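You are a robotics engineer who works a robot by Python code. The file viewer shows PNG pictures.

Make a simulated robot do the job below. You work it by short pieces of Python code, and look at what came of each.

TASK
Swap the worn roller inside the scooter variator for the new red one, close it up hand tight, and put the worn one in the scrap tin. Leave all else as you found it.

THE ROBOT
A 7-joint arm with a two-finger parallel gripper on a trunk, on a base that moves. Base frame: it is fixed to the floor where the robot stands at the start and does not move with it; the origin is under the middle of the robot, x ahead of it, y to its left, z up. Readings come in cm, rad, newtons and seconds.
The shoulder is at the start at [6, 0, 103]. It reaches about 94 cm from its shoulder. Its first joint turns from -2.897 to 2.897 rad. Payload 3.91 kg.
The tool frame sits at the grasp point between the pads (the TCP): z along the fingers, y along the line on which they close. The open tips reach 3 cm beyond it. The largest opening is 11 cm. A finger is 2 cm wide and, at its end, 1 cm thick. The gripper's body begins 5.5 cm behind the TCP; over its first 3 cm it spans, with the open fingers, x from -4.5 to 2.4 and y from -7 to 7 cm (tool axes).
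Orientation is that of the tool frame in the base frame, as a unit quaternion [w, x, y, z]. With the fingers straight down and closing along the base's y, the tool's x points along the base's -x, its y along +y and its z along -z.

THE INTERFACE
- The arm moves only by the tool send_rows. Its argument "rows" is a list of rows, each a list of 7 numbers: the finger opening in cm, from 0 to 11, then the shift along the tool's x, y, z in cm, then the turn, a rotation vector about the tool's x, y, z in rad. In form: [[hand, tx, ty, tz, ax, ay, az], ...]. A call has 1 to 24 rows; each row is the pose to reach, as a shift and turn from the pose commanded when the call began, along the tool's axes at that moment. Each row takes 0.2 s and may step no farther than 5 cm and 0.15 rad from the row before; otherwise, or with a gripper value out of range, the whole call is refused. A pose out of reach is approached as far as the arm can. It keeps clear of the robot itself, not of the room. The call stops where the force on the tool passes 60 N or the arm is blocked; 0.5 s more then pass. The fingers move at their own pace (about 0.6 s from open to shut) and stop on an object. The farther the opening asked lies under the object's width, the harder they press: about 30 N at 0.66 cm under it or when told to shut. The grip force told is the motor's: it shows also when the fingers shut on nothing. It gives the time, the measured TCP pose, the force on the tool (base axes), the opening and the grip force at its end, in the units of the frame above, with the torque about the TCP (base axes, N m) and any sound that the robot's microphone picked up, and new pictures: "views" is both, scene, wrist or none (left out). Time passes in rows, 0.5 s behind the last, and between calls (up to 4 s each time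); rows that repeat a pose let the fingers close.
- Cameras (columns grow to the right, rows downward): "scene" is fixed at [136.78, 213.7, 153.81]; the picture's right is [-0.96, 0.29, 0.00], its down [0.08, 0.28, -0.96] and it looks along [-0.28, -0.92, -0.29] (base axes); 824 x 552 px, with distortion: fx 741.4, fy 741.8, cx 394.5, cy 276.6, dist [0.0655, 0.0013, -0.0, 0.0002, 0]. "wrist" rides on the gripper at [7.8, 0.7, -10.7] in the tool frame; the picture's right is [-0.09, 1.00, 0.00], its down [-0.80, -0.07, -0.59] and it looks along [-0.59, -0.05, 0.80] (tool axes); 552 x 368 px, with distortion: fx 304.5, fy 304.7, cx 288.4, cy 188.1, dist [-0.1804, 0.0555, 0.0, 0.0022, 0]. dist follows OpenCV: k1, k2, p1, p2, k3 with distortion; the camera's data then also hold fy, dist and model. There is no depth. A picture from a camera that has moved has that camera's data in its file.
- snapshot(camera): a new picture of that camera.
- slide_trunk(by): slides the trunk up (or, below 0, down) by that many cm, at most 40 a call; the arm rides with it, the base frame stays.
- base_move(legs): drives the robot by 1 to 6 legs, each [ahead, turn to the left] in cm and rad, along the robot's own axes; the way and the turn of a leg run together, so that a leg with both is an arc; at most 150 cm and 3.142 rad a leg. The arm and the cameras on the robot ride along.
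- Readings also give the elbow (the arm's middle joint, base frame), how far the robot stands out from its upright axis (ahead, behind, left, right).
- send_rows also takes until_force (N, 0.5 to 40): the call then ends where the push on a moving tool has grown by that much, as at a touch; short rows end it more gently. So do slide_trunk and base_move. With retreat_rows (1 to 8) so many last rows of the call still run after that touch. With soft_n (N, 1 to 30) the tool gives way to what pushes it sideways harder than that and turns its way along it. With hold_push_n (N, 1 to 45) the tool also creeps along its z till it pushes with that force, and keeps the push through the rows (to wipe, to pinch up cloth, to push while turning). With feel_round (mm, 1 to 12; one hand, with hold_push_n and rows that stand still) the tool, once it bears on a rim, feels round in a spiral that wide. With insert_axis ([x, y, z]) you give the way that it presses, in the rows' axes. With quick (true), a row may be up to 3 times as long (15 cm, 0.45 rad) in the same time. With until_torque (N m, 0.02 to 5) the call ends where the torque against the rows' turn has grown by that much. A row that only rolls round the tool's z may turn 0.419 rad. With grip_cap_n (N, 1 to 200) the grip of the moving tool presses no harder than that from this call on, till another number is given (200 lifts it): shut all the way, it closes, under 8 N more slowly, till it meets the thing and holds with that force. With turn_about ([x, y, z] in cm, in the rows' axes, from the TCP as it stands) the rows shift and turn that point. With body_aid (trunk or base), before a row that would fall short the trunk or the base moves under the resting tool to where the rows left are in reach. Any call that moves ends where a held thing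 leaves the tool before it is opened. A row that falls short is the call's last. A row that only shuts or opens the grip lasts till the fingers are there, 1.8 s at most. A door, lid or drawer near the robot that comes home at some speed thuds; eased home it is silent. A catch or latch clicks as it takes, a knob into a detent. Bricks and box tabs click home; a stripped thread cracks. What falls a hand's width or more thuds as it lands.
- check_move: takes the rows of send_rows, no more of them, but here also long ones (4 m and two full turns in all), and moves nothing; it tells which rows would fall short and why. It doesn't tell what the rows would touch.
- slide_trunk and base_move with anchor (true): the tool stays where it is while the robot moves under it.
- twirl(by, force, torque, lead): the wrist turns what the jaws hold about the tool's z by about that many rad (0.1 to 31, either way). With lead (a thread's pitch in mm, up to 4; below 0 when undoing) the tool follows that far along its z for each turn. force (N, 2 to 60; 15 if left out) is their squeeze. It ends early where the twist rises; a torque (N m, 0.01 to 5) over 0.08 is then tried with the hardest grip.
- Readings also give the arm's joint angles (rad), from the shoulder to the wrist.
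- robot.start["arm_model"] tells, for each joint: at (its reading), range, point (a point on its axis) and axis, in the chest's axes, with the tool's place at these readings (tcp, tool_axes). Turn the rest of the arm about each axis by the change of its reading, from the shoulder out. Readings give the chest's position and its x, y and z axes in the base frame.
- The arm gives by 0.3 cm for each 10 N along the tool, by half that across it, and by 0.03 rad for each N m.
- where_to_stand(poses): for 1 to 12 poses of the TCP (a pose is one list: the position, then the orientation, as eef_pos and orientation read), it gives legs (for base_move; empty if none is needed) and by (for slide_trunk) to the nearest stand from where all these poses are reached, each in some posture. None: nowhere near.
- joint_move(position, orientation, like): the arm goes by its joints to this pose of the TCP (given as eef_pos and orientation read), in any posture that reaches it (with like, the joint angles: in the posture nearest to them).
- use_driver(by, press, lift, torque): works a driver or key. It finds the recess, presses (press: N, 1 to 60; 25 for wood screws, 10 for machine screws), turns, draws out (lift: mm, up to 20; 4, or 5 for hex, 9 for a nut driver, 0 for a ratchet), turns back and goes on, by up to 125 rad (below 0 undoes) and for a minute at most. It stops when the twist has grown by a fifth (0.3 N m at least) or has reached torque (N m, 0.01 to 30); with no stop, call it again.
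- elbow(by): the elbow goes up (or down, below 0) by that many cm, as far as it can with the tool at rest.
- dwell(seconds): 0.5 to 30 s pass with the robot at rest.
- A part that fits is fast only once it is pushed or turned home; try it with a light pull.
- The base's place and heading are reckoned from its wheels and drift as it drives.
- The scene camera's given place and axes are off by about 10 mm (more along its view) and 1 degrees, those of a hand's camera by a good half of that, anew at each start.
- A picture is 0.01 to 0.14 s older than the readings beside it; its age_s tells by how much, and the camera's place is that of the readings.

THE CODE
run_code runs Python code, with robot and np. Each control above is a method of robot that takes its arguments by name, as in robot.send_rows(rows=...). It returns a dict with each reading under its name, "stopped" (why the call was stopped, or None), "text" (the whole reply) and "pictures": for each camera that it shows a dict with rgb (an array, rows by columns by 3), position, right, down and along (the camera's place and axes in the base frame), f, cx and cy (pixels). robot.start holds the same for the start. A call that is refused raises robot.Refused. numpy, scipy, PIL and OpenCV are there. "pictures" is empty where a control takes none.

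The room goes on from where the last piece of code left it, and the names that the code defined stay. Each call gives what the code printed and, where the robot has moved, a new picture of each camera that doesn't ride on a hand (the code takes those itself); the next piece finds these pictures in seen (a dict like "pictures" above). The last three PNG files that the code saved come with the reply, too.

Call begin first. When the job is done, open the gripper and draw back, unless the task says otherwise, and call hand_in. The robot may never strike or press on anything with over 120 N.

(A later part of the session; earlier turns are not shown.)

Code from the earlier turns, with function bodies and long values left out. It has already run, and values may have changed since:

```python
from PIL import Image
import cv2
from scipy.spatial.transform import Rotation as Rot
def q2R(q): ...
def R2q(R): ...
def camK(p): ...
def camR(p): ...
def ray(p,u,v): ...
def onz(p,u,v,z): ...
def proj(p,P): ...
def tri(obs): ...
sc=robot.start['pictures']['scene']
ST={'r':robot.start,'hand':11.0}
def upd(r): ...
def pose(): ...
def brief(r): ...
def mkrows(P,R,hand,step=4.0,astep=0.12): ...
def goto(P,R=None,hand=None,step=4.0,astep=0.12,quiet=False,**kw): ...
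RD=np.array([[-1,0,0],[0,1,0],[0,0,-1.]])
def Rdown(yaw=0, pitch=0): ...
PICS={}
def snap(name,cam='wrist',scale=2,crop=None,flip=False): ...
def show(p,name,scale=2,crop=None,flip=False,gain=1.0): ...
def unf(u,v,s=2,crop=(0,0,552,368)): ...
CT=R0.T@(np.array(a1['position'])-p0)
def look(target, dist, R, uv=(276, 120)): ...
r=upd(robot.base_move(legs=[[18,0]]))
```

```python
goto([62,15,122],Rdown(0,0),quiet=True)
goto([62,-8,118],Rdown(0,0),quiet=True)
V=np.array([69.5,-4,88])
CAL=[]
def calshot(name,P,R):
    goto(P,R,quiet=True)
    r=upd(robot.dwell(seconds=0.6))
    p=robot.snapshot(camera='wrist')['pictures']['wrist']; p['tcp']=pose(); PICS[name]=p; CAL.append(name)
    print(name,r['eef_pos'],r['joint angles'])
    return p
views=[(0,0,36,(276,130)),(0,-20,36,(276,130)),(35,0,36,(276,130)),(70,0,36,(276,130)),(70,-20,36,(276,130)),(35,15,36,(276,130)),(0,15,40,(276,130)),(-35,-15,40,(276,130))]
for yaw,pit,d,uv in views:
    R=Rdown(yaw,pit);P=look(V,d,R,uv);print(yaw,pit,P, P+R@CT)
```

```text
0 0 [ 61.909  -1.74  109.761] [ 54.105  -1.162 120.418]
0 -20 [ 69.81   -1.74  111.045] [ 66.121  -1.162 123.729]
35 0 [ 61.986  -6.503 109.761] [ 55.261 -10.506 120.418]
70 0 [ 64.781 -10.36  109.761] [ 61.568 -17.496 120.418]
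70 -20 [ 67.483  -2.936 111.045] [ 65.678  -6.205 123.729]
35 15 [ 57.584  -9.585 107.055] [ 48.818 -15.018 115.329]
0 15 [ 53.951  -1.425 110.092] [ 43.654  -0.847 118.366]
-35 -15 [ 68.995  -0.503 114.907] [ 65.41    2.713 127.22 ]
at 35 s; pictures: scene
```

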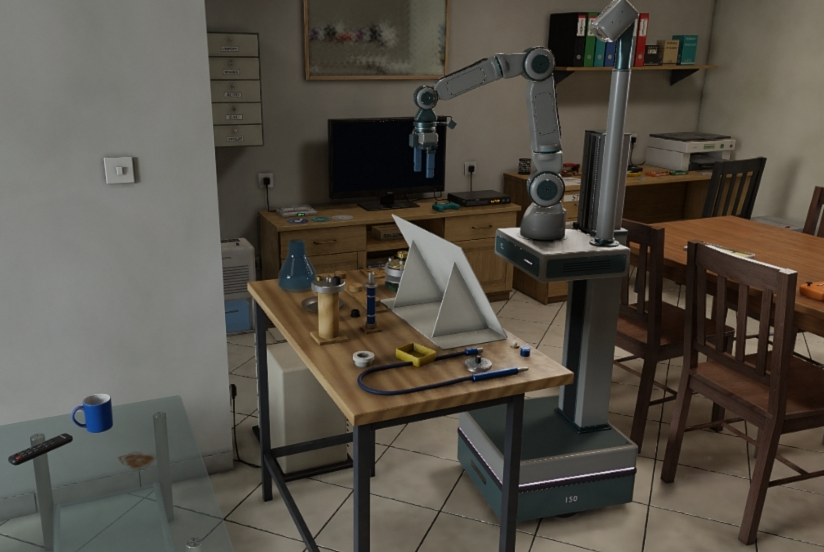

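```python
CROP=(0,0,552,250)
print('board corner',tri([(PICS['d2'],*unf(165,216,2.5,CROP)),(sc,392,215),(PICS['b1'],*unf(1000,349,2.5))][:2]))
V=np.array([69.5,-9,88])
for i,(yaw,pit,d,uv) in enumerate(views):
    R=Rdown(yaw,pit);P=look(V,d,R,uv)
    calshot('k%d'%i,P,R)
def sheet(names,fn,cols=2,scale=1.5,crop=CROP):
    ims=[Image.fromarray(PICS[n]['rgb']).crop(crop).rotate(180) for n in names]
    w,h=ims[0].size;w=int(w*scale);h=int(h*scale)
    S=Image.new('RGB',(w*cols,h*((len(ims)+cols-1)//cols)))
    for i,im in enumerate(ims): S.paste(im.resize((w,h),Image.BICUBIC),((i%cols)*w,(i//cols)*h))
    S.save(fn)
sheet(CAL,'sheet.png')
```

```text
board corner (array([ 75.69 ,   6.65 , 108.008]), [array([ 0.9, -2.3]), array([-0.6, -0.2])])
k0 [62.16, -6.76, 109.78] [0.37, 0.14, 0.211, 2.075, -0.042, 0.923, -0.134]
k1 [69.65, -6.64, 110.87] [0.311, 0.496, 0.26, 1.566, -0.143, 1.45, -0.016]
k2 [61.98, -11.52, 109.69] [0.588, 0.171, 0.332, 2.039, -0.073, 0.948, -0.833]
k3 [64.6, -15.23, 109.64] [0.682, 0.267, 0.38, 1.918, -0.113, 0.979, -1.477]
k4 [67.54, -8.07, 111.27] [0.335, 0.323, 0.37, 1.831, -0.478, 1.183, -0.972]
k5 [57.72, -14.47, 107.07] [0.782, 0.091, 0.264, 2.253, 0.325, 0.717, -1.368]
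k6 [53.8, -6.43, 110.08] [0.761, -0.211, 0.45, 2.44, 0.281, 0.667, -0.513]
k7 [68.99, -5.35, 114.92] [0.588, 0.412, 0.564, 1.613, -0.084, 1.396, 0.597]
at 51 s; pictures: scene, sheet.png
```

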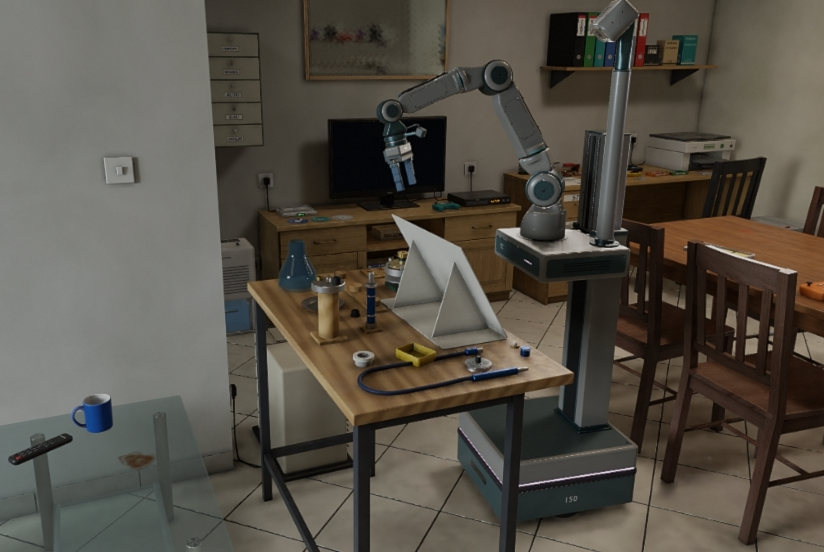

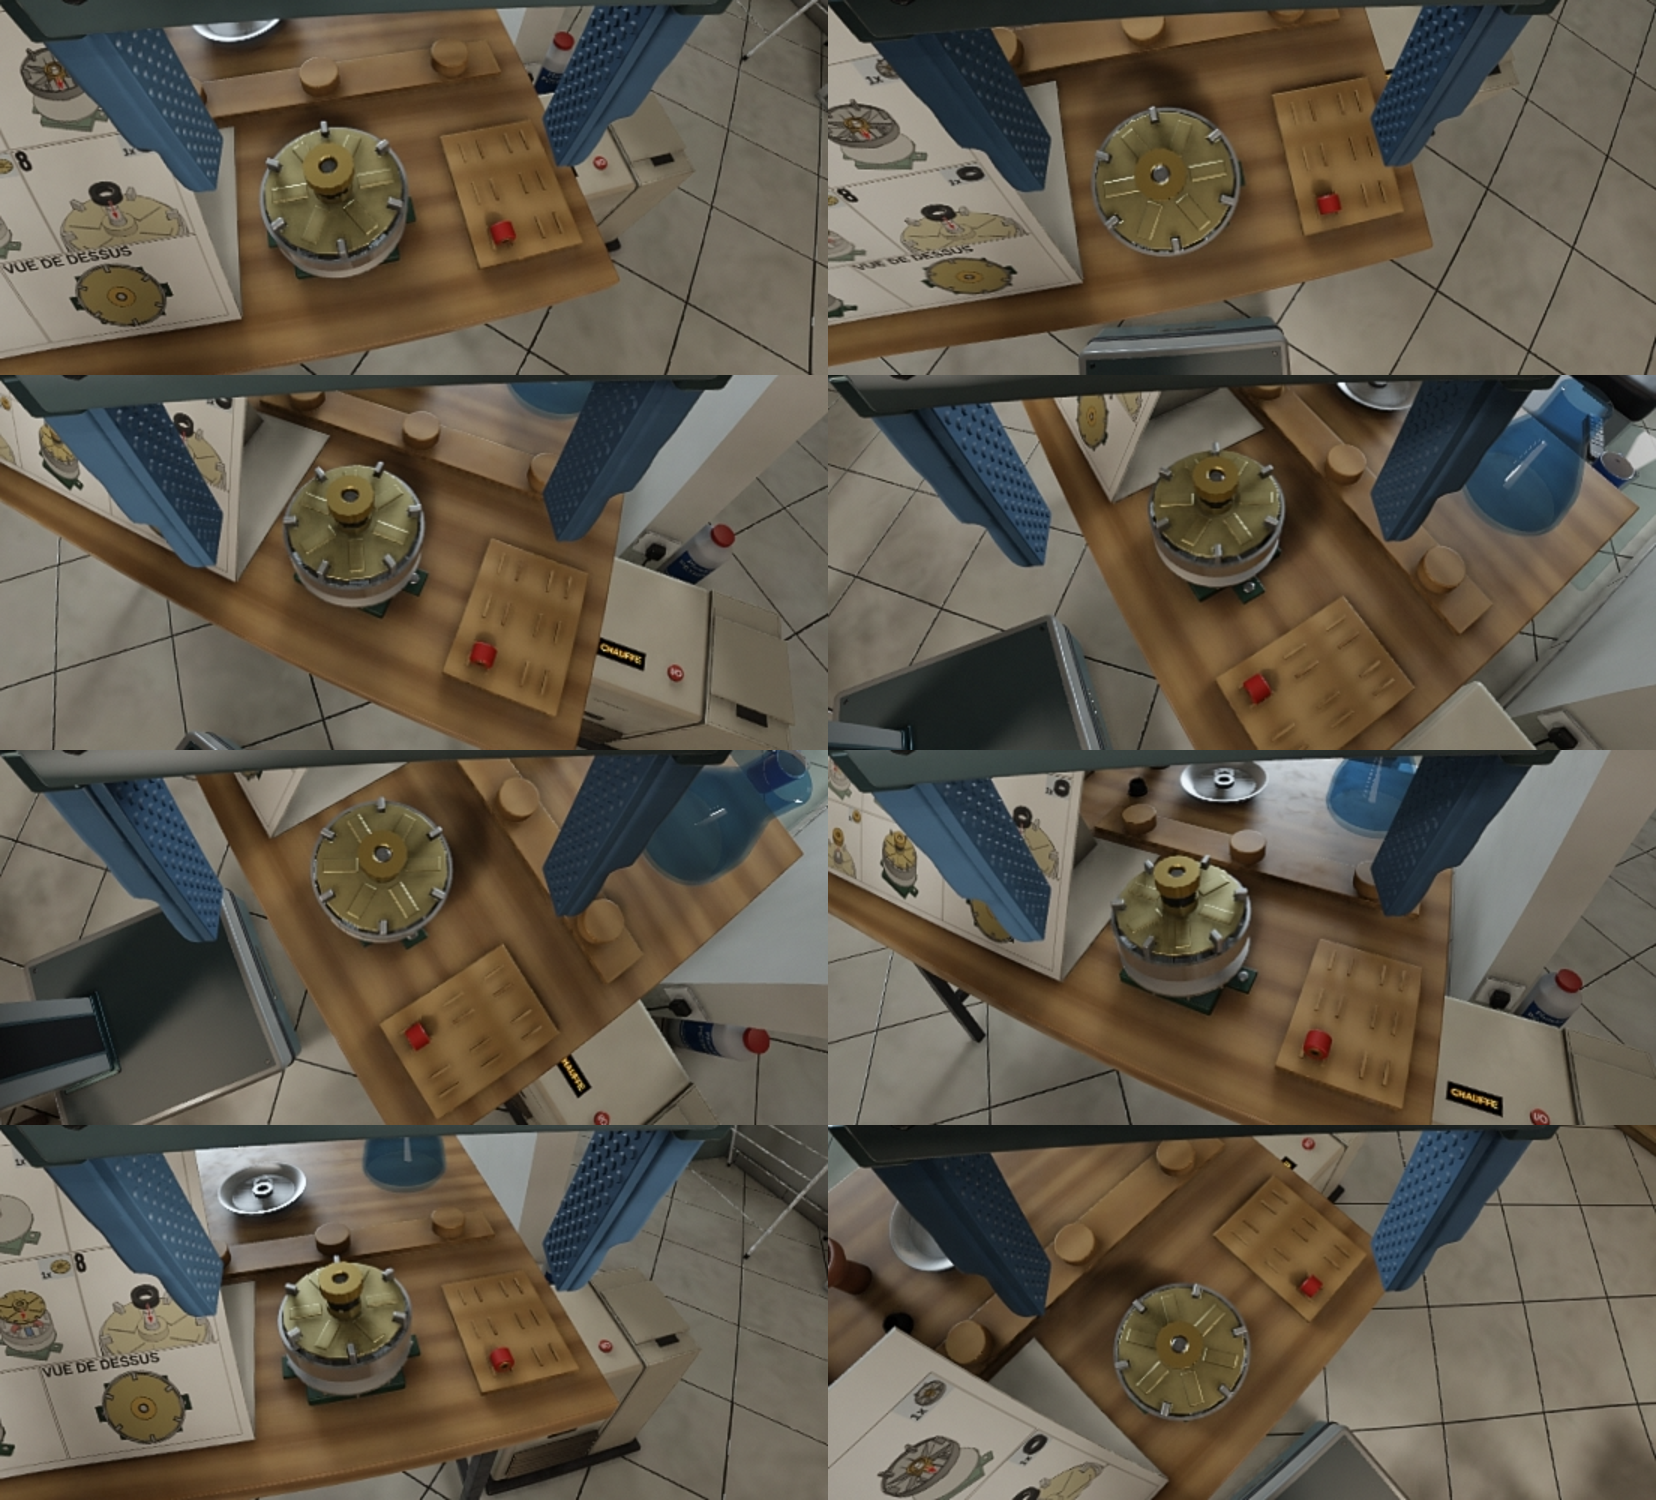

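```python
from scipy.optimize import least_squares
from scipy.sparse import lil_matrix
K=camK(PICS['k0']);DIST=np.array(PICS['k0']['dist'],float)
mask=np.full((368,552),255,np.uint8)
cv2.fillPoly(mask,[np.array([[0,368],[0,300],[35,280],[65,238],[85,228],[120,170],[165,133],[186,133],[195,170],[165,240],[435,228],[399,160],[403,117],[430,117],[470,150],[525,215],[552,230],[552,368]])],0)
sift=cv2.SIFT_create(nfeatures=4000,contrastThreshold=0.015)
def feats(p):
    g=cv2.cvtColor(p['rgb'],cv2.COLOR_RGB2GRAY); g=cv2.resize(g,None,fx=2,fy=2,interpolation=cv2.INTER_CUBIC)
    k,d=sift.detectAndCompute(g,cv2.resize(mask,None,fx=2,fy=2,interpolation=cv2.INTER_NEAREST))
    return np.array([x.pt for x in k])/2-0.25-0.125,d
F={n:feats(PICS[n]) for n in CAL}
bf=cv2.BFMatcher()
pairs=[]
for i,a in enumerate(CAL):
    for b in CAL[i+1:]:
        m=bf.knnMatch(F[a][1],F[b][1],k=2);c=0
        for x,y in m:
            if x.distance<0.75*y.distance:
                ua=F[a][0][x.queryIdx];ub=F[b][0][x.trainIdx]
                P,e=tri([(PICS[a],*ua),(PICS[b],*ub)])
                if max(np.abs(e).max(),0)<6 and -15<P[2]<110 and 0<P[0]<200:
                    pairs.append((a,x.queryIdx,b,x.trainIdx));c+=1
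        print(a,b,c,end='; ')
# tracks
par={}
def fd(x):
    while par.setdefault(x,x)!=x: x=par[x]
    return x
key=lambda n,i:(n,tuple(F[n][0][i].round(2)))
for a,i,b,j in pairs: par[fd(key(a,i))]=fd(key(b,j))
tr={}
for x in list(par): tr.setdefault(fd(x),[]).append(x)
tracks=[t for t in tr.values() if len(set(n for n,_ in t))==len(t)]
print(len(tracks),np.bincount([len(t) for t in tracks]))
```

```text
k0 k1 93; k0 k2 101; k0 k3 38; k0 k4 29; k0 k5 38; k0 k6 219; k0 k7 75; k1 k2 38; k1 k3 39; k1 k4 79; k1 k5 21; k1 k6 25; k1 k7 183; k2 k3 70; k2 k4 75; k2 k5 133; k2 k6 45; k2 k7 26; k3 k4 41; k3 k5 50; k3 k6 10; k3 k7 12; k4 k5 39; k4 k6 16; k4 k7 62; k5 k6 40; k5 k7 13; k6 k7 22; 830 [  0   0 660 112  29  10   9   5   5]
at 51 s; pictures: none, as the robot has not moved
```

```python
def projc(c):
    x=c[:,0]/c[:,2];y=c[:,1]/c[:,2];r2=x*x+y*y
    k1,k2,p1,p2,k3=DIST
    f=1+k1*r2+k2*r2*r2
    xd=x*f+2*p1*x*y+p2*(r2+2*x*x); yd=y*f+p1*(r2+2*y*y)+2*p2*x*y
    return np.c_[K[0,0]*xd+K[0,2],K[1,1]*yd+K[1,2]]
CT0=np.mean([PICS[n]['tcp'][1].T@(np.array(PICS[n]['position'])-PICS[n]['tcp'][0]) for n in CAL],0)
CR0=Rot.from_matrix([PICS[n]['tcp'][1].T@camR(PICS[n]) for n in CAL]).mean().as_matrix()
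print([ (PICS[n]['tcp'][1].T@(np.array(PICS[n]['position'])-PICS[n]['tcp'][0])).round(2) for n in CAL])
def BA(tracks,names,sp=0.05,sr=0.002):
    vi={n:i for i,n in enumerate(names)};nv=len(names)
    O=np.array([(ti,vi[n],*uv) for ti,t in enumerate(tracks) for n,uv in t])
    ti=O[:,0].astype(int);vv=O[:,1].astype(int);uv=O[:,2:]
    X0=np.array([tri([(PICS[n],*u) for n,u in t])[0] for t in tracks])
    TP=np.array([PICS[n]['tcp'][0] for n in names]);TR=np.array([PICS[n]['tcp'][1] for n in names])
    def res(x):
        ct=CT0+x[:3];cr=Rot.from_rotvec(x[3:6]).as_matrix()@CR0
        dv=x[6:6+6*nv].reshape(nv,6);X=x[6+6*nv:].reshape(-1,3)
        Rv=Rot.from_rotvec(dv[:,3:]).as_matrix()@TR;Pv=TP+dv[:,:3]
        C=Pv+Rv@ct;RC=Rv@cr
        c=np.einsum('nij,ni->nj',RC[vv],X[ti]-C[vv])
        e=(projc(c)-uv)/0.4
        nr=np.linalg.norm(e,axis=1,keepdims=True)+1e-9
        e=e*np.sqrt(np.log1p(nr**2/2)*2)/nr
        return np.r_[e.ravel(),(dv[:,:3]/sp).ravel(),(dv[:,3:]/sr).ravel(),x[:3]/0.6,x[3:6]/0.012]
    n=6+6*nv+3*len(tracks);m=2*len(O)+6*nv+6
    S=lil_matrix((m,n),dtype=int)
    for k in range(len(O)):
        S[2*k:2*k+2,:6]=1;S[2*k:2*k+2,6+6*vv[k]:12+6*vv[k]]=1;S[2*k:2*k+2,6+6*nv+3*ti[k]:9+6*nv+3*ti[k]]=1
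    b=2*len(O)
    for v in range(nv):
        for j in range(3): S[b+3*v+j,6+6*v+j]=1;S[b+3*nv+3*v+j,9+6*v+j]=1
    for j in range(6): S[m-6+j,j]=1
    x=np.r_[np.zeros(6+6*nv),X0.ravel()]
    from scipy.optimize._numdiff import approx_derivative,group_columns
    import scipy.sparse as sps, scipy.sparse.linalg as spl
    g=group_columns(S.tocsr());lam=1e-3;f=res(x)
    for it in range(40):
        J=approx_derivative(res,x,method='2-point',abs_step=1e-6,sparsity=(S.tocsr(),g),f0=f);H=(J.T@J).tocsc();gr=J.T@f
        while True:
            dx=spl.spsolve(H+lam*sps.diags(H.diagonal()+1e-6),-gr);f2=res(x+dx)
            if f2@f2<f@f or lam>1e5: break
            lam*=5
        imp=f@f-f2@f2;x=x+dx;f=f2;lam/=5
        if imp<1e-3: break
    cov=np.array([spl.spsolve(H+1e-9*sps.eye(n),np.eye(n)[j])[j] for j in range(6)])
    return x,f,np.sqrt(cov),O
x,f,sd,O=BA(tracks,CAL)
print('mount',x[:6],'sd',sd);print(x[6:6+48].reshape(-1,6));print(np.median(np.abs(f[:2*len(O)]))*0.4)
X=x[54:].reshape(-1,3)
print(np.histogram(X[:,2],bins=np.arange(-4,4,0.5)))
print(np.histogram(X[:,2],bins=np.arange(79,95,0.5)))
```

```text
[array([  7.76,   0.5 , -10.53]), array([  7.55,   0.74, -10.53]), array([  7.64,   0.73, -10.57]), array([  7.93,   0.55, -10.69]), array([  7.68,   0.52, -10.54]), array([  7.88,   0.57, -10.48]), array([  7.68,   0.56, -10.55]), array([  7.51,   0.59, -10.67])]
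mount [-0.325 -0.136 -0.274  0.008  0.003 -0.007] sd [0.152 0.057 0.321 0.001 0.001 0.003]
[[-0.075 -0.042 -0.061  0.001  0.001  0.001]
 [-0.053  0.017 -0.067  0.    -0.     0.   ]
 [-0.071  0.086  0.064 -0.    -0.     0.001]
 [ 0.067  0.     0.067 -0.002  0.001 -0.   ]
 [ 0.019  0.006 -0.015  0.002 -0.002 -0.002]
 [-0.016 -0.053 -0.049  0.001  0.001  0.001]
 [ 0.069  0.018  0.026 -0.002 -0.001 -0.002]
 [ 0.059 -0.032  0.035  0.001  0.     0.   ]]
0.09030845933321724
(array([0, 2, 0, 0, 1, 1, 1, 0, 2, 1, 3, 2, 4, 0, 2]), array([-4. , -3.5, -3. , -2.5, -2. , -1.5, -1. , -0.5,  0. ,  0.5,  1. ,  1.5,  2. ,  2.5,  3. ,  3.5]))
(array([ 7, 14, 43, 62, 50, 18, 17, 10,  9,  5, 10,  9,  2,  4,  5,  4,  6, 23, 53, 45, 13, 14, 14, 16, 21, 14, 11, 10,  0,  2,  0]), array([79. , 79.5, 80. , 80.5, 81. , 81.5, 82. , 82.5, 83. , 83.5, 84. , 84.5, 85. , 85.5, 86. , 86.5, 87. , 87.5, 88. , 88.5, 89. , 89.5, 90. ,
       90.5, 91. , 91.5, 92. , 92.5, 93. , 93.5, 94. , 94.5]))
at 51 s; pictures: none, as the robot has not moved
```

```python
for n in CAL:
    p=PICS[n];p['tcp_read']=p['tcp']
    Rr=camR(p)@CR0.T; p['tcp']=(np.array(p['position'])-Rr@CT0,Rr)
    print(n,p['tcp'][0]-p['tcp_read'][0],Rot.from_matrix(Rr@p['tcp_read'][1].T).as_rotvec())
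x2,f2,sd2,O=BA(tracks,CAL)
print('mount',x2[:6],'sd',sd2);print(x2[6:6+48].reshape(-1,6).round(4).tolist());print(np.median(np.abs(f2[:2*len(O)]))*0.4, f@f, f2@f2)
```

```text
k0 [-0.066 -0.082 -0.048] [0.    0.001 0.001]
k1 [ 0.125  0.114 -0.087] [-0.003  0.    -0.   ]
k2 [-0.027  0.164 -0.001] [ 0.    -0.     0.003]
k3 [-0.051 -0.216  0.123] [ 0.001  0.002 -0.002]
k4 [ 0.085  0.007 -0.033] [ 0.002 -0.    -0.002]
k5 [-0.127 -0.092 -0.148] [0.001 0.002 0.001]
k6 [ 0.031 -0.057 -0.003] [-0.002 -0.001 -0.001]
k7 [ 0.154 -0.131  0.048] [-0.     0.001 -0.   ]
mount [-0.326 -0.216 -0.109  0.009  0.005 -0.008] sd [0.151 0.056 0.321 0.001 0.001 0.002]
[[0.0108, 0.0273, -0.04, 0.0006, -0.0003, 0.0003], [-0.0311, -0.0688, -0.0296, 0.001, 0.0004, 0.0009], [-0.069, -0.0951, 0.037, -0.0007, 0.0002, -0.002], [0.0743, 0.0768, -0.0049, -0.0016, -0.0002, 0.001], [-0.0507, 0.0195, -0.0071, 0.0009, -0.0002, -0.0005], [0.0106, -0.0513, 0.0386, 0.0009, -0.0013, -0.0], [0.002, 0.0544, 0.0189, -0.0002, 0.0004, -0.0006], [0.0532, 0.0372, -0.0128, 0.0003, -0.0002, 0.0008]]
0.08751041105091673 2750.2586292152127 2683.634489098719
at 51 s; pictures: none, as the robot has not moved
```

```python
for n in CAL:
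    p=PICS[n];a,b=p['tcp'],p['tcp_read']
    p['tcp']=((a[0]+b[0])/2,Rot.from_matrix([a[1],b[1]]).mean().as_matrix())
x,f,sd,O=BA(tracks,CAL,sp=0.045,sr=0.0012)
print('mount',x[:6],'sd',sd);print(x[6:6+48].reshape(-1,6).round(3))
CT=CT0+x[:3];CR=Rot.from_rotvec(x[3:6]).as_matrix()@CR0
print(CT,CR)
def setcam(p,P,R):
    p['position']=P+R@CT;M=R@CR;p['right'],p['down'],p['along']=M[:,0],M[:,1],M[:,2];p['tcp']=(P,R)
for i,n in enumerate(CAL):
    p=PICS[n];dv=x[6+6*i:12+6*i];p['raw']=(np.array(p['position']),camR(p))
    setcam(p,p['tcp'][0]+dv[:3],Rot.from_rotvec(dv[3:]).as_matrix()@p['tcp'][1])
def shot(name,dw=0.5):
    if dw: upd(robot.dwell(seconds=dw))
    p=robot.snapshot(camera='wrist')['pictures']['wrist']
    a=pose();Rr=camR(p)@CR0.T;b=(np.array(p['position'])-Rr@CT0,Rr);p['raw']=(np.array(p['position']),camR(p))
    setcam(p,(a[0]+b[0])/2,Rot.from_matrix([a[1],b[1]]).mean().as_matrix());p['w']=ST['r']['gripper_width']
    PICS[name]=p;return p
def ortho(p,c,z,half=8,res=50):
    # top view on the plane z: up = +x, left = +y
    n=int(2*half*res);g=(np.arange(n)+0.5)/res-half
    XX,YY=np.meshgrid(c[0]-g,c[1]-g,indexing='ij')
    P=np.c_[XX.ravel(),YY.ravel(),np.full(n*n,z)]
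    uv=projc((P-np.array(p['position']))@camR(p)).astype(np.float32)
    return cv2.remap(p['rgb'],uv[:,0].reshape(n,n),uv[:,1].reshape(n,n),cv2.INTER_CUBIC)
def grid(im,c,half,res,step=1,col=(0,255,255)):
    im=im.copy();ov=im.copy()
    for k in np.arange(np.ceil((c[0]-half)/step),(c[0]+half)/step):
        r_=int(round((c[0]+half-k*step)*res));cv2.line(ov,(0,r_),(im.shape[1],r_),col,1);cv2.putText(im,'%g'%(k*step),(2,r_-2),0,0.4,col,1);cv2.putText(ov,'%g'%(k*step),(2,r_-2),0,0.4,col,1)
    for k in np.arange(np.ceil((c[1]-half)/step),(c[1]+half)/step):
        c_=int(round((c[1]+half-k*step)*res));cv2.line(ov,(c_,0),(c_,im.shape[0]),col,1);cv2.putText(im,'%g'%(k*step),(c_+2,12),0,0.4,col,1);cv2.putText(ov,'%g'%(k*step),(c_+2,12),0,0.4,col,1)
    return cv2.addWeighted(im,0.75,ov,0.25,0)
def tile(ims,fn,cols=2):
    h=max(i.shape[0] for i in ims);w=max(i.shape[1] for i in ims)
    S=np.zeros((h*((len(ims)+cols-1)//cols),w*cols,3),np.uint8)
    for i,im in enumerate(ims): S[(i//cols)*h:(i//cols)*h+im.shape[0],(i%cols)*w:(i%cols)*w+im.shape[1]]=im
    Image.fromarray(S).save(fn)
pts={'k0':(328,165),'k1':(1160-828,173),'k2':(350,495-375),'k3':(1215-828,473-375),'k4':(383,854-750),'k5':(1177-828,866-750),'k6':(340,1277-1125),'k7':(1180-828,1344-1125)}
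N,e=tri([(PICS[n],*unf(*u,1.5,CROP)) for n,u in pts.items()]);print(N,e)
tile([grid(ortho(PICS[n],N,N[2],3,60),N,3,60) for n in CAL],'o.png',4)
```

```text
mount [-0.345 -0.192 -0.169  0.008  0.004 -0.008] sd [0.141 0.05  0.3   0.001 0.001 0.002]
[[-0.036 -0.006 -0.046  0.001  0.     0.001]
 [-0.046 -0.021 -0.045  0.     0.     0.001]
 [-0.065 -0.002  0.048 -0.001  0.    -0.   ]
 [ 0.067  0.033  0.029 -0.001  0.     0.   ]
 [-0.016  0.017 -0.018  0.001 -0.001 -0.001]
 [ 0.002 -0.05  -0.004  0.001 -0.     0.001]
 [ 0.037  0.028  0.026 -0.001 -0.    -0.001]
 [ 0.056  0.006  0.013  0.     0.     0.   ]]
[  7.358   0.404 -10.739] [[-0.079 -0.804 -0.59 ]
 [ 0.997 -0.058 -0.054]
 [ 0.009 -0.592  0.806]]
[69.942 -3.271 91.796] [array([-0.2,  0.9]), array([-0.3, -0.9]), array([0.3, 0.9]), array([-0.5, -0.1]), array([0.4, 0.7]), array([ 0.5, -2. ]), array([-0.3,  0.8]), array([-0. ,  0.1])]
at 51 s; pictures: o.png
```

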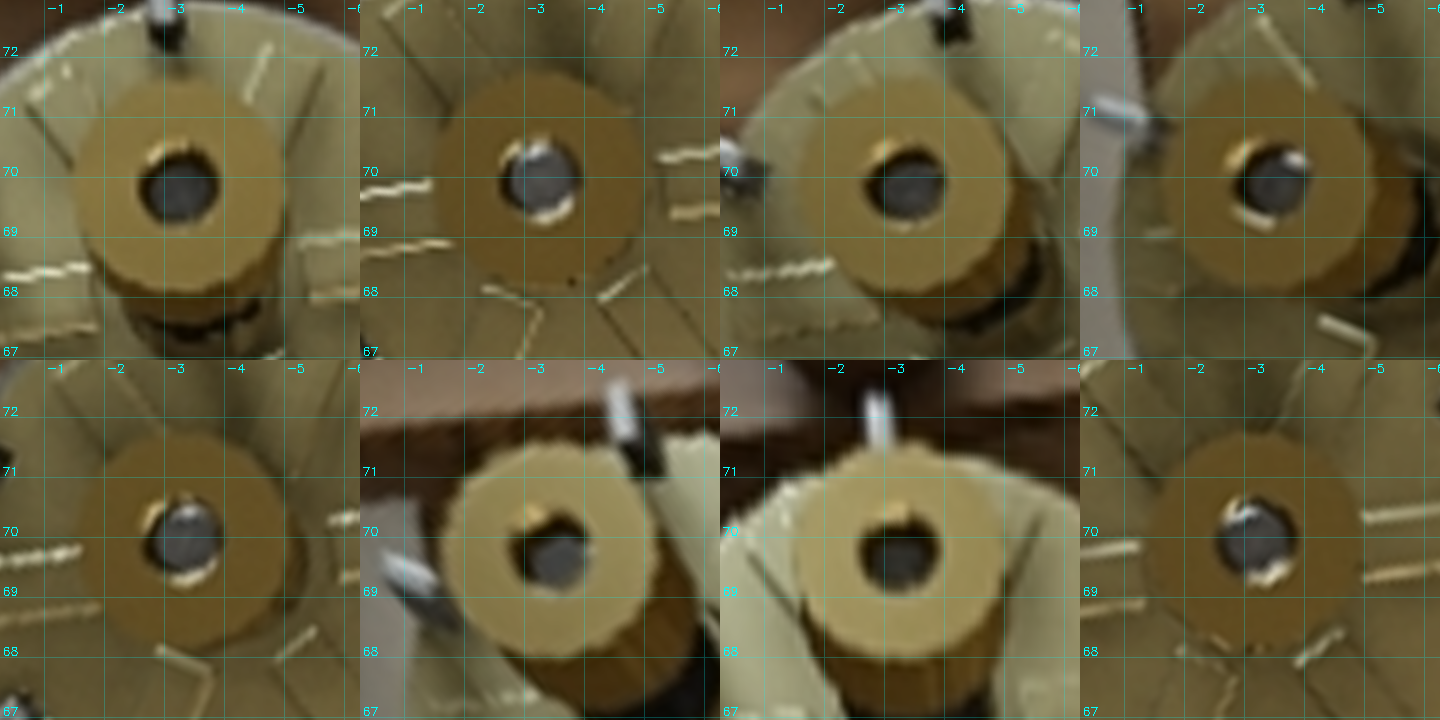

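```python
AX=np.array([69.97,-3.22])
goto([66,-14,112],Rdown(40,0),quiet=True)
R=Rdown(75,40);P=look([70,-3.2,89.5],23,R,(276,120));print(P,P+R@CT,P+R@[0,0,3])
goto(P+[0,0,8],R,quiet=True);goto(P,R)
p=shot('s1');show(p,'s1',4,(130,10,430,240),True,1.3)
print(ST['r']['joint angles'],ST['r']['elbow'])
```

```text
[ 66.564 -10.531  96.251] [ 62.929 -22.538  99.748] [67.063 -8.669 93.953]
t 57.2 pos [66.4, -10.4, 95.95] q [0.274, -0.572, 0.745, 0.207] F [-0.3, -0.5, -0.1] T [0.0, 0.0, 0.01] w 11.02 gf 0.0 stop None
   > joints allow a turn about the tool's z of: [5.585, -2.094]
[1.281, 0.918, 1.007, 1.995, -0.082, 0.705, -1.693] [35.19, -29.3, 132.32]
at 58 s; pictures: scene, s1.png
```

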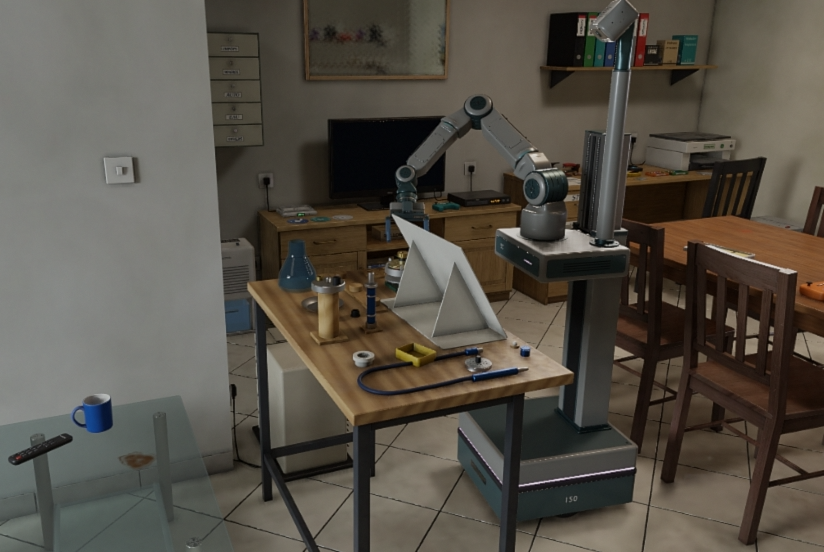

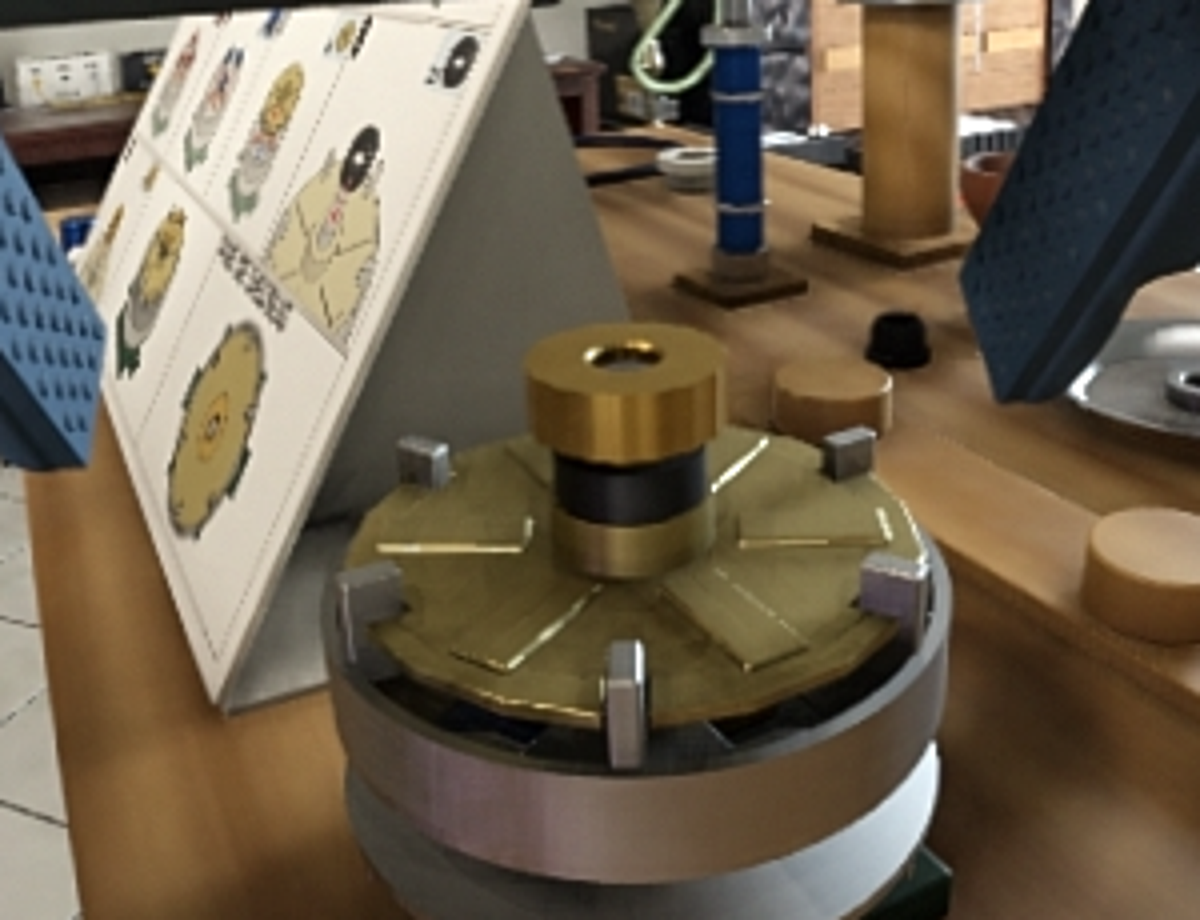

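```python
p=PICS['s1'];cr=(130,10,430,240)
def rad(p,u,v,ax):
    o,d=ray(p,u,v);n=np.array([-d[1],d[0]]);n/=np.linalg.norm(n);return float((o[:2]-ax)@n)
def hz(p,u,v,ax,r,far=False):
    o,d=ray(p,u,v);a=d[:2]@d[:2];b=2*(o[:2]-ax)@d[:2];c=(o[:2]-ax)@(o[:2]-ax)-r*r
    t=(-b+(1 if far else -1)*np.sqrt(b*b-4*a*c))/(2*a);return (o+t*d).round(2)
U=lambda u,v:unf(u,v,4,cr)
print('nut',rad(p,*U(525,385),AX),rad(p,*U(728,385),AX))
print('spacer',rad(p,*U(554,475),AX),rad(p,*U(706,475),AX))
print('hub',rad(p,*U(552,530),AX),rad(p,*U(713,530),AX))
print('plate',rad(p,*U(345,570),AX),rad(p,*U(925,560),AX))
print('housing',rad(p,*U(322,620),AX),rad(p,*U(953,610),AX))
print('nut top front',hz(p,*U(627,395),AX,1.75),'back',hz(p,*U(627,322),AX,1.75,True),'bottom',hz(p,*U(628,465),AX,1.75))
print('spacer bottom',hz(p,*U(631,526),AX,1.35),'hub bottom',hz(p,*U(632,580),AX,1.45))
print('plate rim',hz(p,*U(670,718),AX,5.2),hz(p,*U(670,728),AX,5.2),'post top',hz(p,*U(626,680),AX,5.5),'housing top',hz(p,*U(660,775),AX,5.75))
print('rest mid',tri([(p,*U(832,375)),(PICS['k0'],*unf(319,73,1.5,CROP)),(PICS['k2'],*unf(420,425-375,1.5,CROP)),(PICS['k4'],*unf(517,796-750,1.5,CROP)),(PICS['k7'],*unf(1074-828,1243-1125,1.5,CROP))][1:]))
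print('rest right',tri([(PICS['k0'],*unf(450,54,1.5,CROP)),(PICS['k3'],*unf(1439-828,564-375,1.5,CROP)),(PICS['k4'],*unf(603,919-750,1.5,CROP)),(PICS['k7'],*unf(1175-828,1157-1125,1.5,CROP))]))
print('rest left',tri([(p,*U(832,375)),(PICS['k5'],*unf(1139-828,815-750,1.5,CROP)),(PICS['k7'],*unf(968-828,1339-1125,1.5,CROP))]))
```

```text
nut 1.761045784349843 -1.897372187884614
spacer 1.3317068713710647 -1.478386764410004
hub 1.4277947948397618 -1.5967706941517277
plate 5.292880324984509 -5.4846711821460685
housing 5.816951348080727 -6.036261661620371
nut top front [69.42 -4.88 91.48] back [70.7  -1.63 91.53] bottom [69.39 -4.87 90.2 ]
spacer bottom [69.55 -4.5  88.81] hub bottom [69.5  -4.59 87.78]
plate rim [68.65 -8.25 87.61] [68.65 -8.25 87.42] post top [67.94 -8.33 88.56] housing top [68.28 -8.72 87.01]
rest mid (array([85.82 , -1.132, 82.646]), [array([0.7, 0.5]), array([-0. , -0.4]), array([-0.6, -0.1]), array([-0.5, -0.4])])
rest right (array([ 87.41 , -15.442,  82.752]), [array([0.9, 0.3]), array([-1.1, -0.2]), array([ 1.6, -0.4]), array([-0.3,  0.7])])
rest left (array([84.127, 13.068, 82.615]), [array([ 0.1, -0.6]), array([-0.7,  0.8]), array([-0.1, -1. ])])
at 58 s; pictures: none, as the robot has not moved
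```

```python
AX=np.array([70.0,-3.22])
p0,R0=pose();goto(p0+[0,-2,8],R0,quiet=True)
goto([68,-8,104],Rdown(45,0),quiet=True)
goto([70,-3.22,99],Rdown(45,0),hand=5.0)
p=shot('n1');show(p,'n1',4,(130,10,430,260),True,1.3)
print(ST['r']['joint angles'],ST['r']['elbow'])
def tool2px(pt): return projc((np.atleast_2d(np.array(pt,float))-CT)@CR)
im=cv2.resize(p['rgb'],None,fx=4,fy=4,interpolation=cv2.INTER_CUBIC)
w=ST['r']['gripper_width']/2
for s_ in (-1,1):
    for xx in (-1,0,1):
        for zz in (0,1,2,3):
            u=tool2px([xx,s_*w,zz])[0];cv2.circle(im,(int((u[0]+.5)*4),int((u[1]+.5)*4)),3,(255,255,0),-1)
Image.fromarray(im).crop((600,300,1720,1040)).rotate(180).save('fing.png')
```

```text
t 61.6 pos [69.59, -3.32, 99.13] q [-0.001, -0.386, 0.922, 0.002] F [0.0, 0.4, 0.8] T [0.01, 0.01, -0.03] w 4.99 gf 0.1 stop None
   > joints allow a turn about the tool's z of: [4.712, -3.142]
[0.546, 0.534, 0.595, 1.948, -0.41, 0.787, -0.513] [43.26, -9.87, 142.02]
at 62 s; pictures: scene, n1.png, fing.png
```

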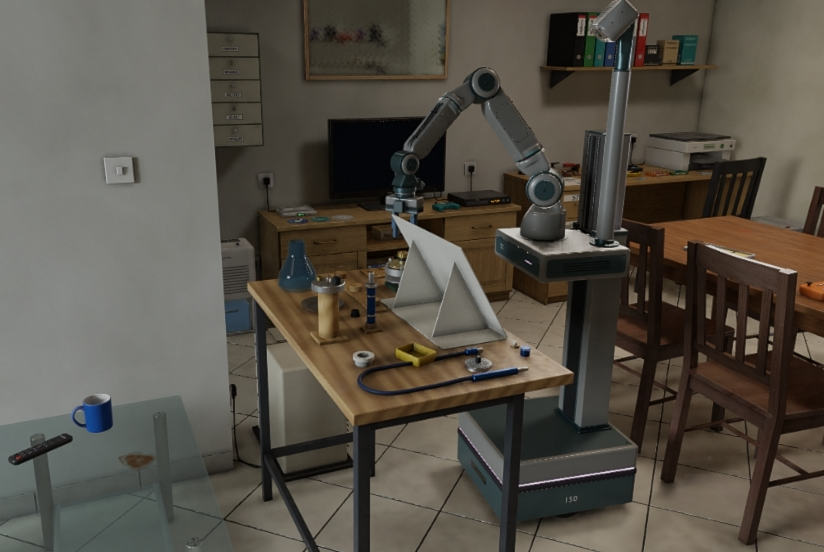

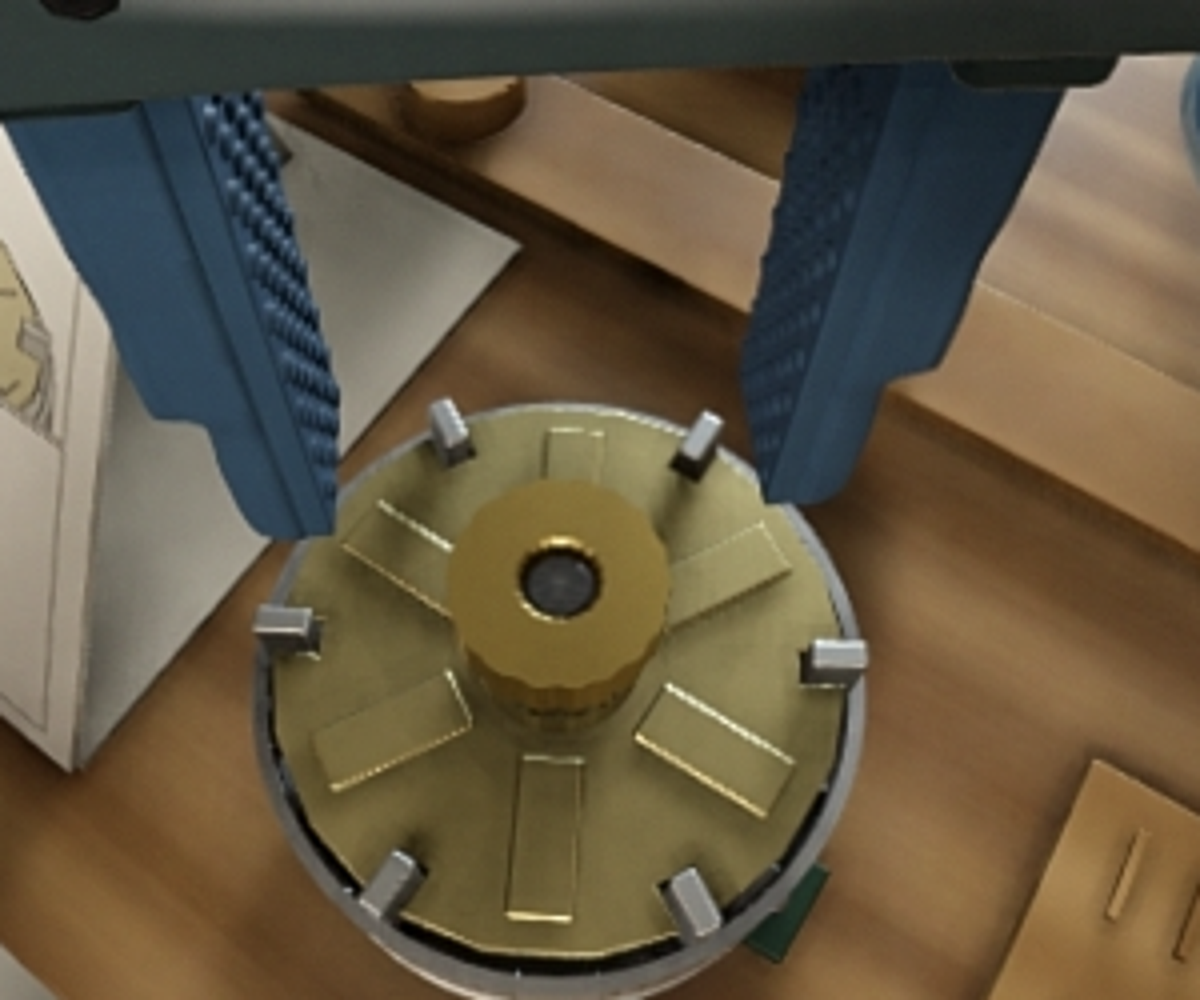

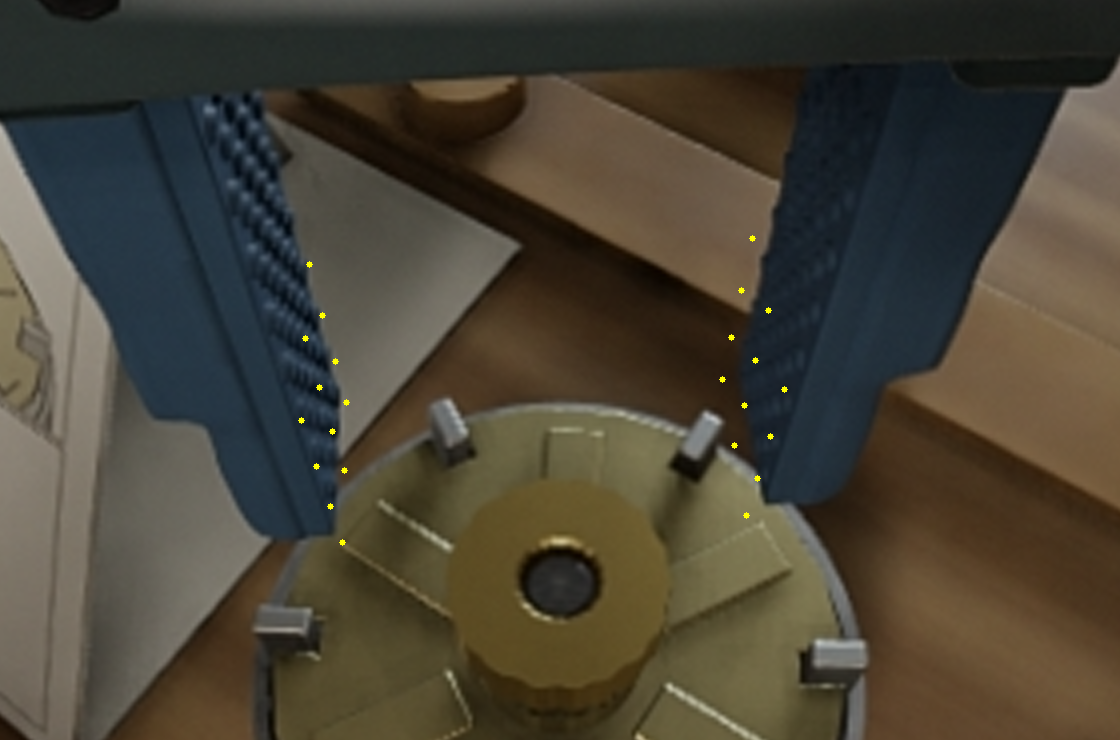

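```python
def rel(d=(0,0,0),rot=(0,0,0),hand=None,n=None,hold=0,quiet=False,**kw):
    # shift d and rotation rot given in base axes, from the commanded pose
    if hand is None: hand=ST['hand']
    ST['hand']=hand
    R0=pose()[1];dt=R0.T@np.array(d,float);a=R0.T@np.array(rot,float)
    if n is None: n=max(1,int(np.ceil(np.linalg.norm(dt)/2)),int(np.ceil(np.linalg.norm(a)/0.12)))
    rows=[[hand]+list(map(float,dt*i/n))+list(map(float,a*i/n)) for i in range(1,n+1)]
    rows+= [rows[-1]]*hold
    r=upd(robot.send_rows(rows=rows,**kw))
    if not quiet: brief(r)
    return r
def fine(P,R,hand=None,tol=0.1,its=4,quiet=False):
    for i in range(its):
        r=goto(P,R,hand,quiet=True,step=3.0)
        if r['stopped']: break
        p0,R0=pose()
        if np.abs(p0-P).max()<tol and np.linalg.norm(Rot.from_matrix(R0.T@R).as_rotvec())<0.006: break
    if not quiet: brief(r)
    return r
fine(np.array([70,-3.22,95.8]),Rdown(45,0),hand=0.0)
r=rel([0,0,-2.0],n=20,until_force=3)
r=upd(robot.dwell(seconds=0.6));brief(r)
p=shot('t1');print(p['tcp'][0])
rel([0,0,2.0])
```

```text
t 64.5 pos [70.23, -3.18, 95.85] q [-0.004, -0.382, 0.924, -0.002] F [0.5, -0.2, 0.0] T [-0.03, -0.01, 0.03] w 0.0 gf 21.0 stop None
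   > joints allow a turn about the tool's z of: [4.712, -3.142]
t 67.8 pos [70.11, -3.06, 94.55] q [-0.004, -0.382, 0.924, -0.002] F [0.1, 0.8, 1.3] T [0.0, 0.01, -0.01] w 0.0 gf 21.2 stop stopped in row 14: the force on the tool changed by as much as was asked; the commanded pose now lies on the row's line, as far along as the tool got
   > joints allow a turn about the tool's z of: [4.712, -3.142]
   > stopped in row 14: the force on the tool changed by as much as was asked; the commanded pose now lies on the row's line, as far along as the tool got
t 68.4 pos [70.11, -3.06, 94.55] q [-0.004, -0.382, 0.924, -0.001] F [-0.3, -0.6, 0.6] T [0.0, 0.0, 0.03] w 0.0 gf 21.3 stop None
   > mean force: [-0.26, -0.41, 0.49]
[70.1   -3.082 94.538]
t 69.6 pos [70.03, -3.05, 96.61] q [-0.004, -0.382, 0.924, -0.002] F [-0.1, -0.2, 0.7] T [-0.01, -0.01, 0.0] w 0.0 gf 21.0 stop None
   > joints allow a turn about the tool's z of: [4.712, -3.142]
at 70 s; pictures: scene
```

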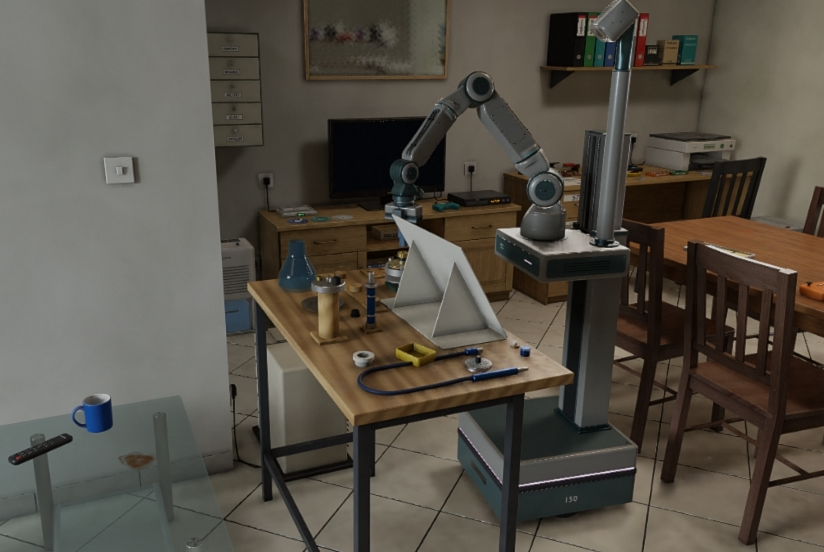

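```python
goto([70,-6,102],Rdown(45,0),hand=11,quiet=True)
R=Rdown(7,-10);goto(look([71,-19,81],24,R),R,quiet=True);p=shot('g1');print(p['tcp'][0])
R=Rdown(80,0);goto(look([69,-18,81],22,R),R,quiet=True);p=shot('g2');print(p['tcp'][0])
goto([76,-16,100],Rdown(45,0),quiet=True)
R=Rdown(45,0);goto(look([86.5,-9,82],26,R),R,quiet=True);p=shot('g3');print(p['tcp'][0])
for n in ('g1','g2','g3'): show(PICS[n],n,3,(80,0,480,250),True,1.3)
```

```text
[ 70.861 -17.843  92.37 ]
[ 67.267 -19.074  90.294]
[83.131 -9.793 95.171]
at 79 s; pictures: scene, g1.png, g2.png, g3.png
```

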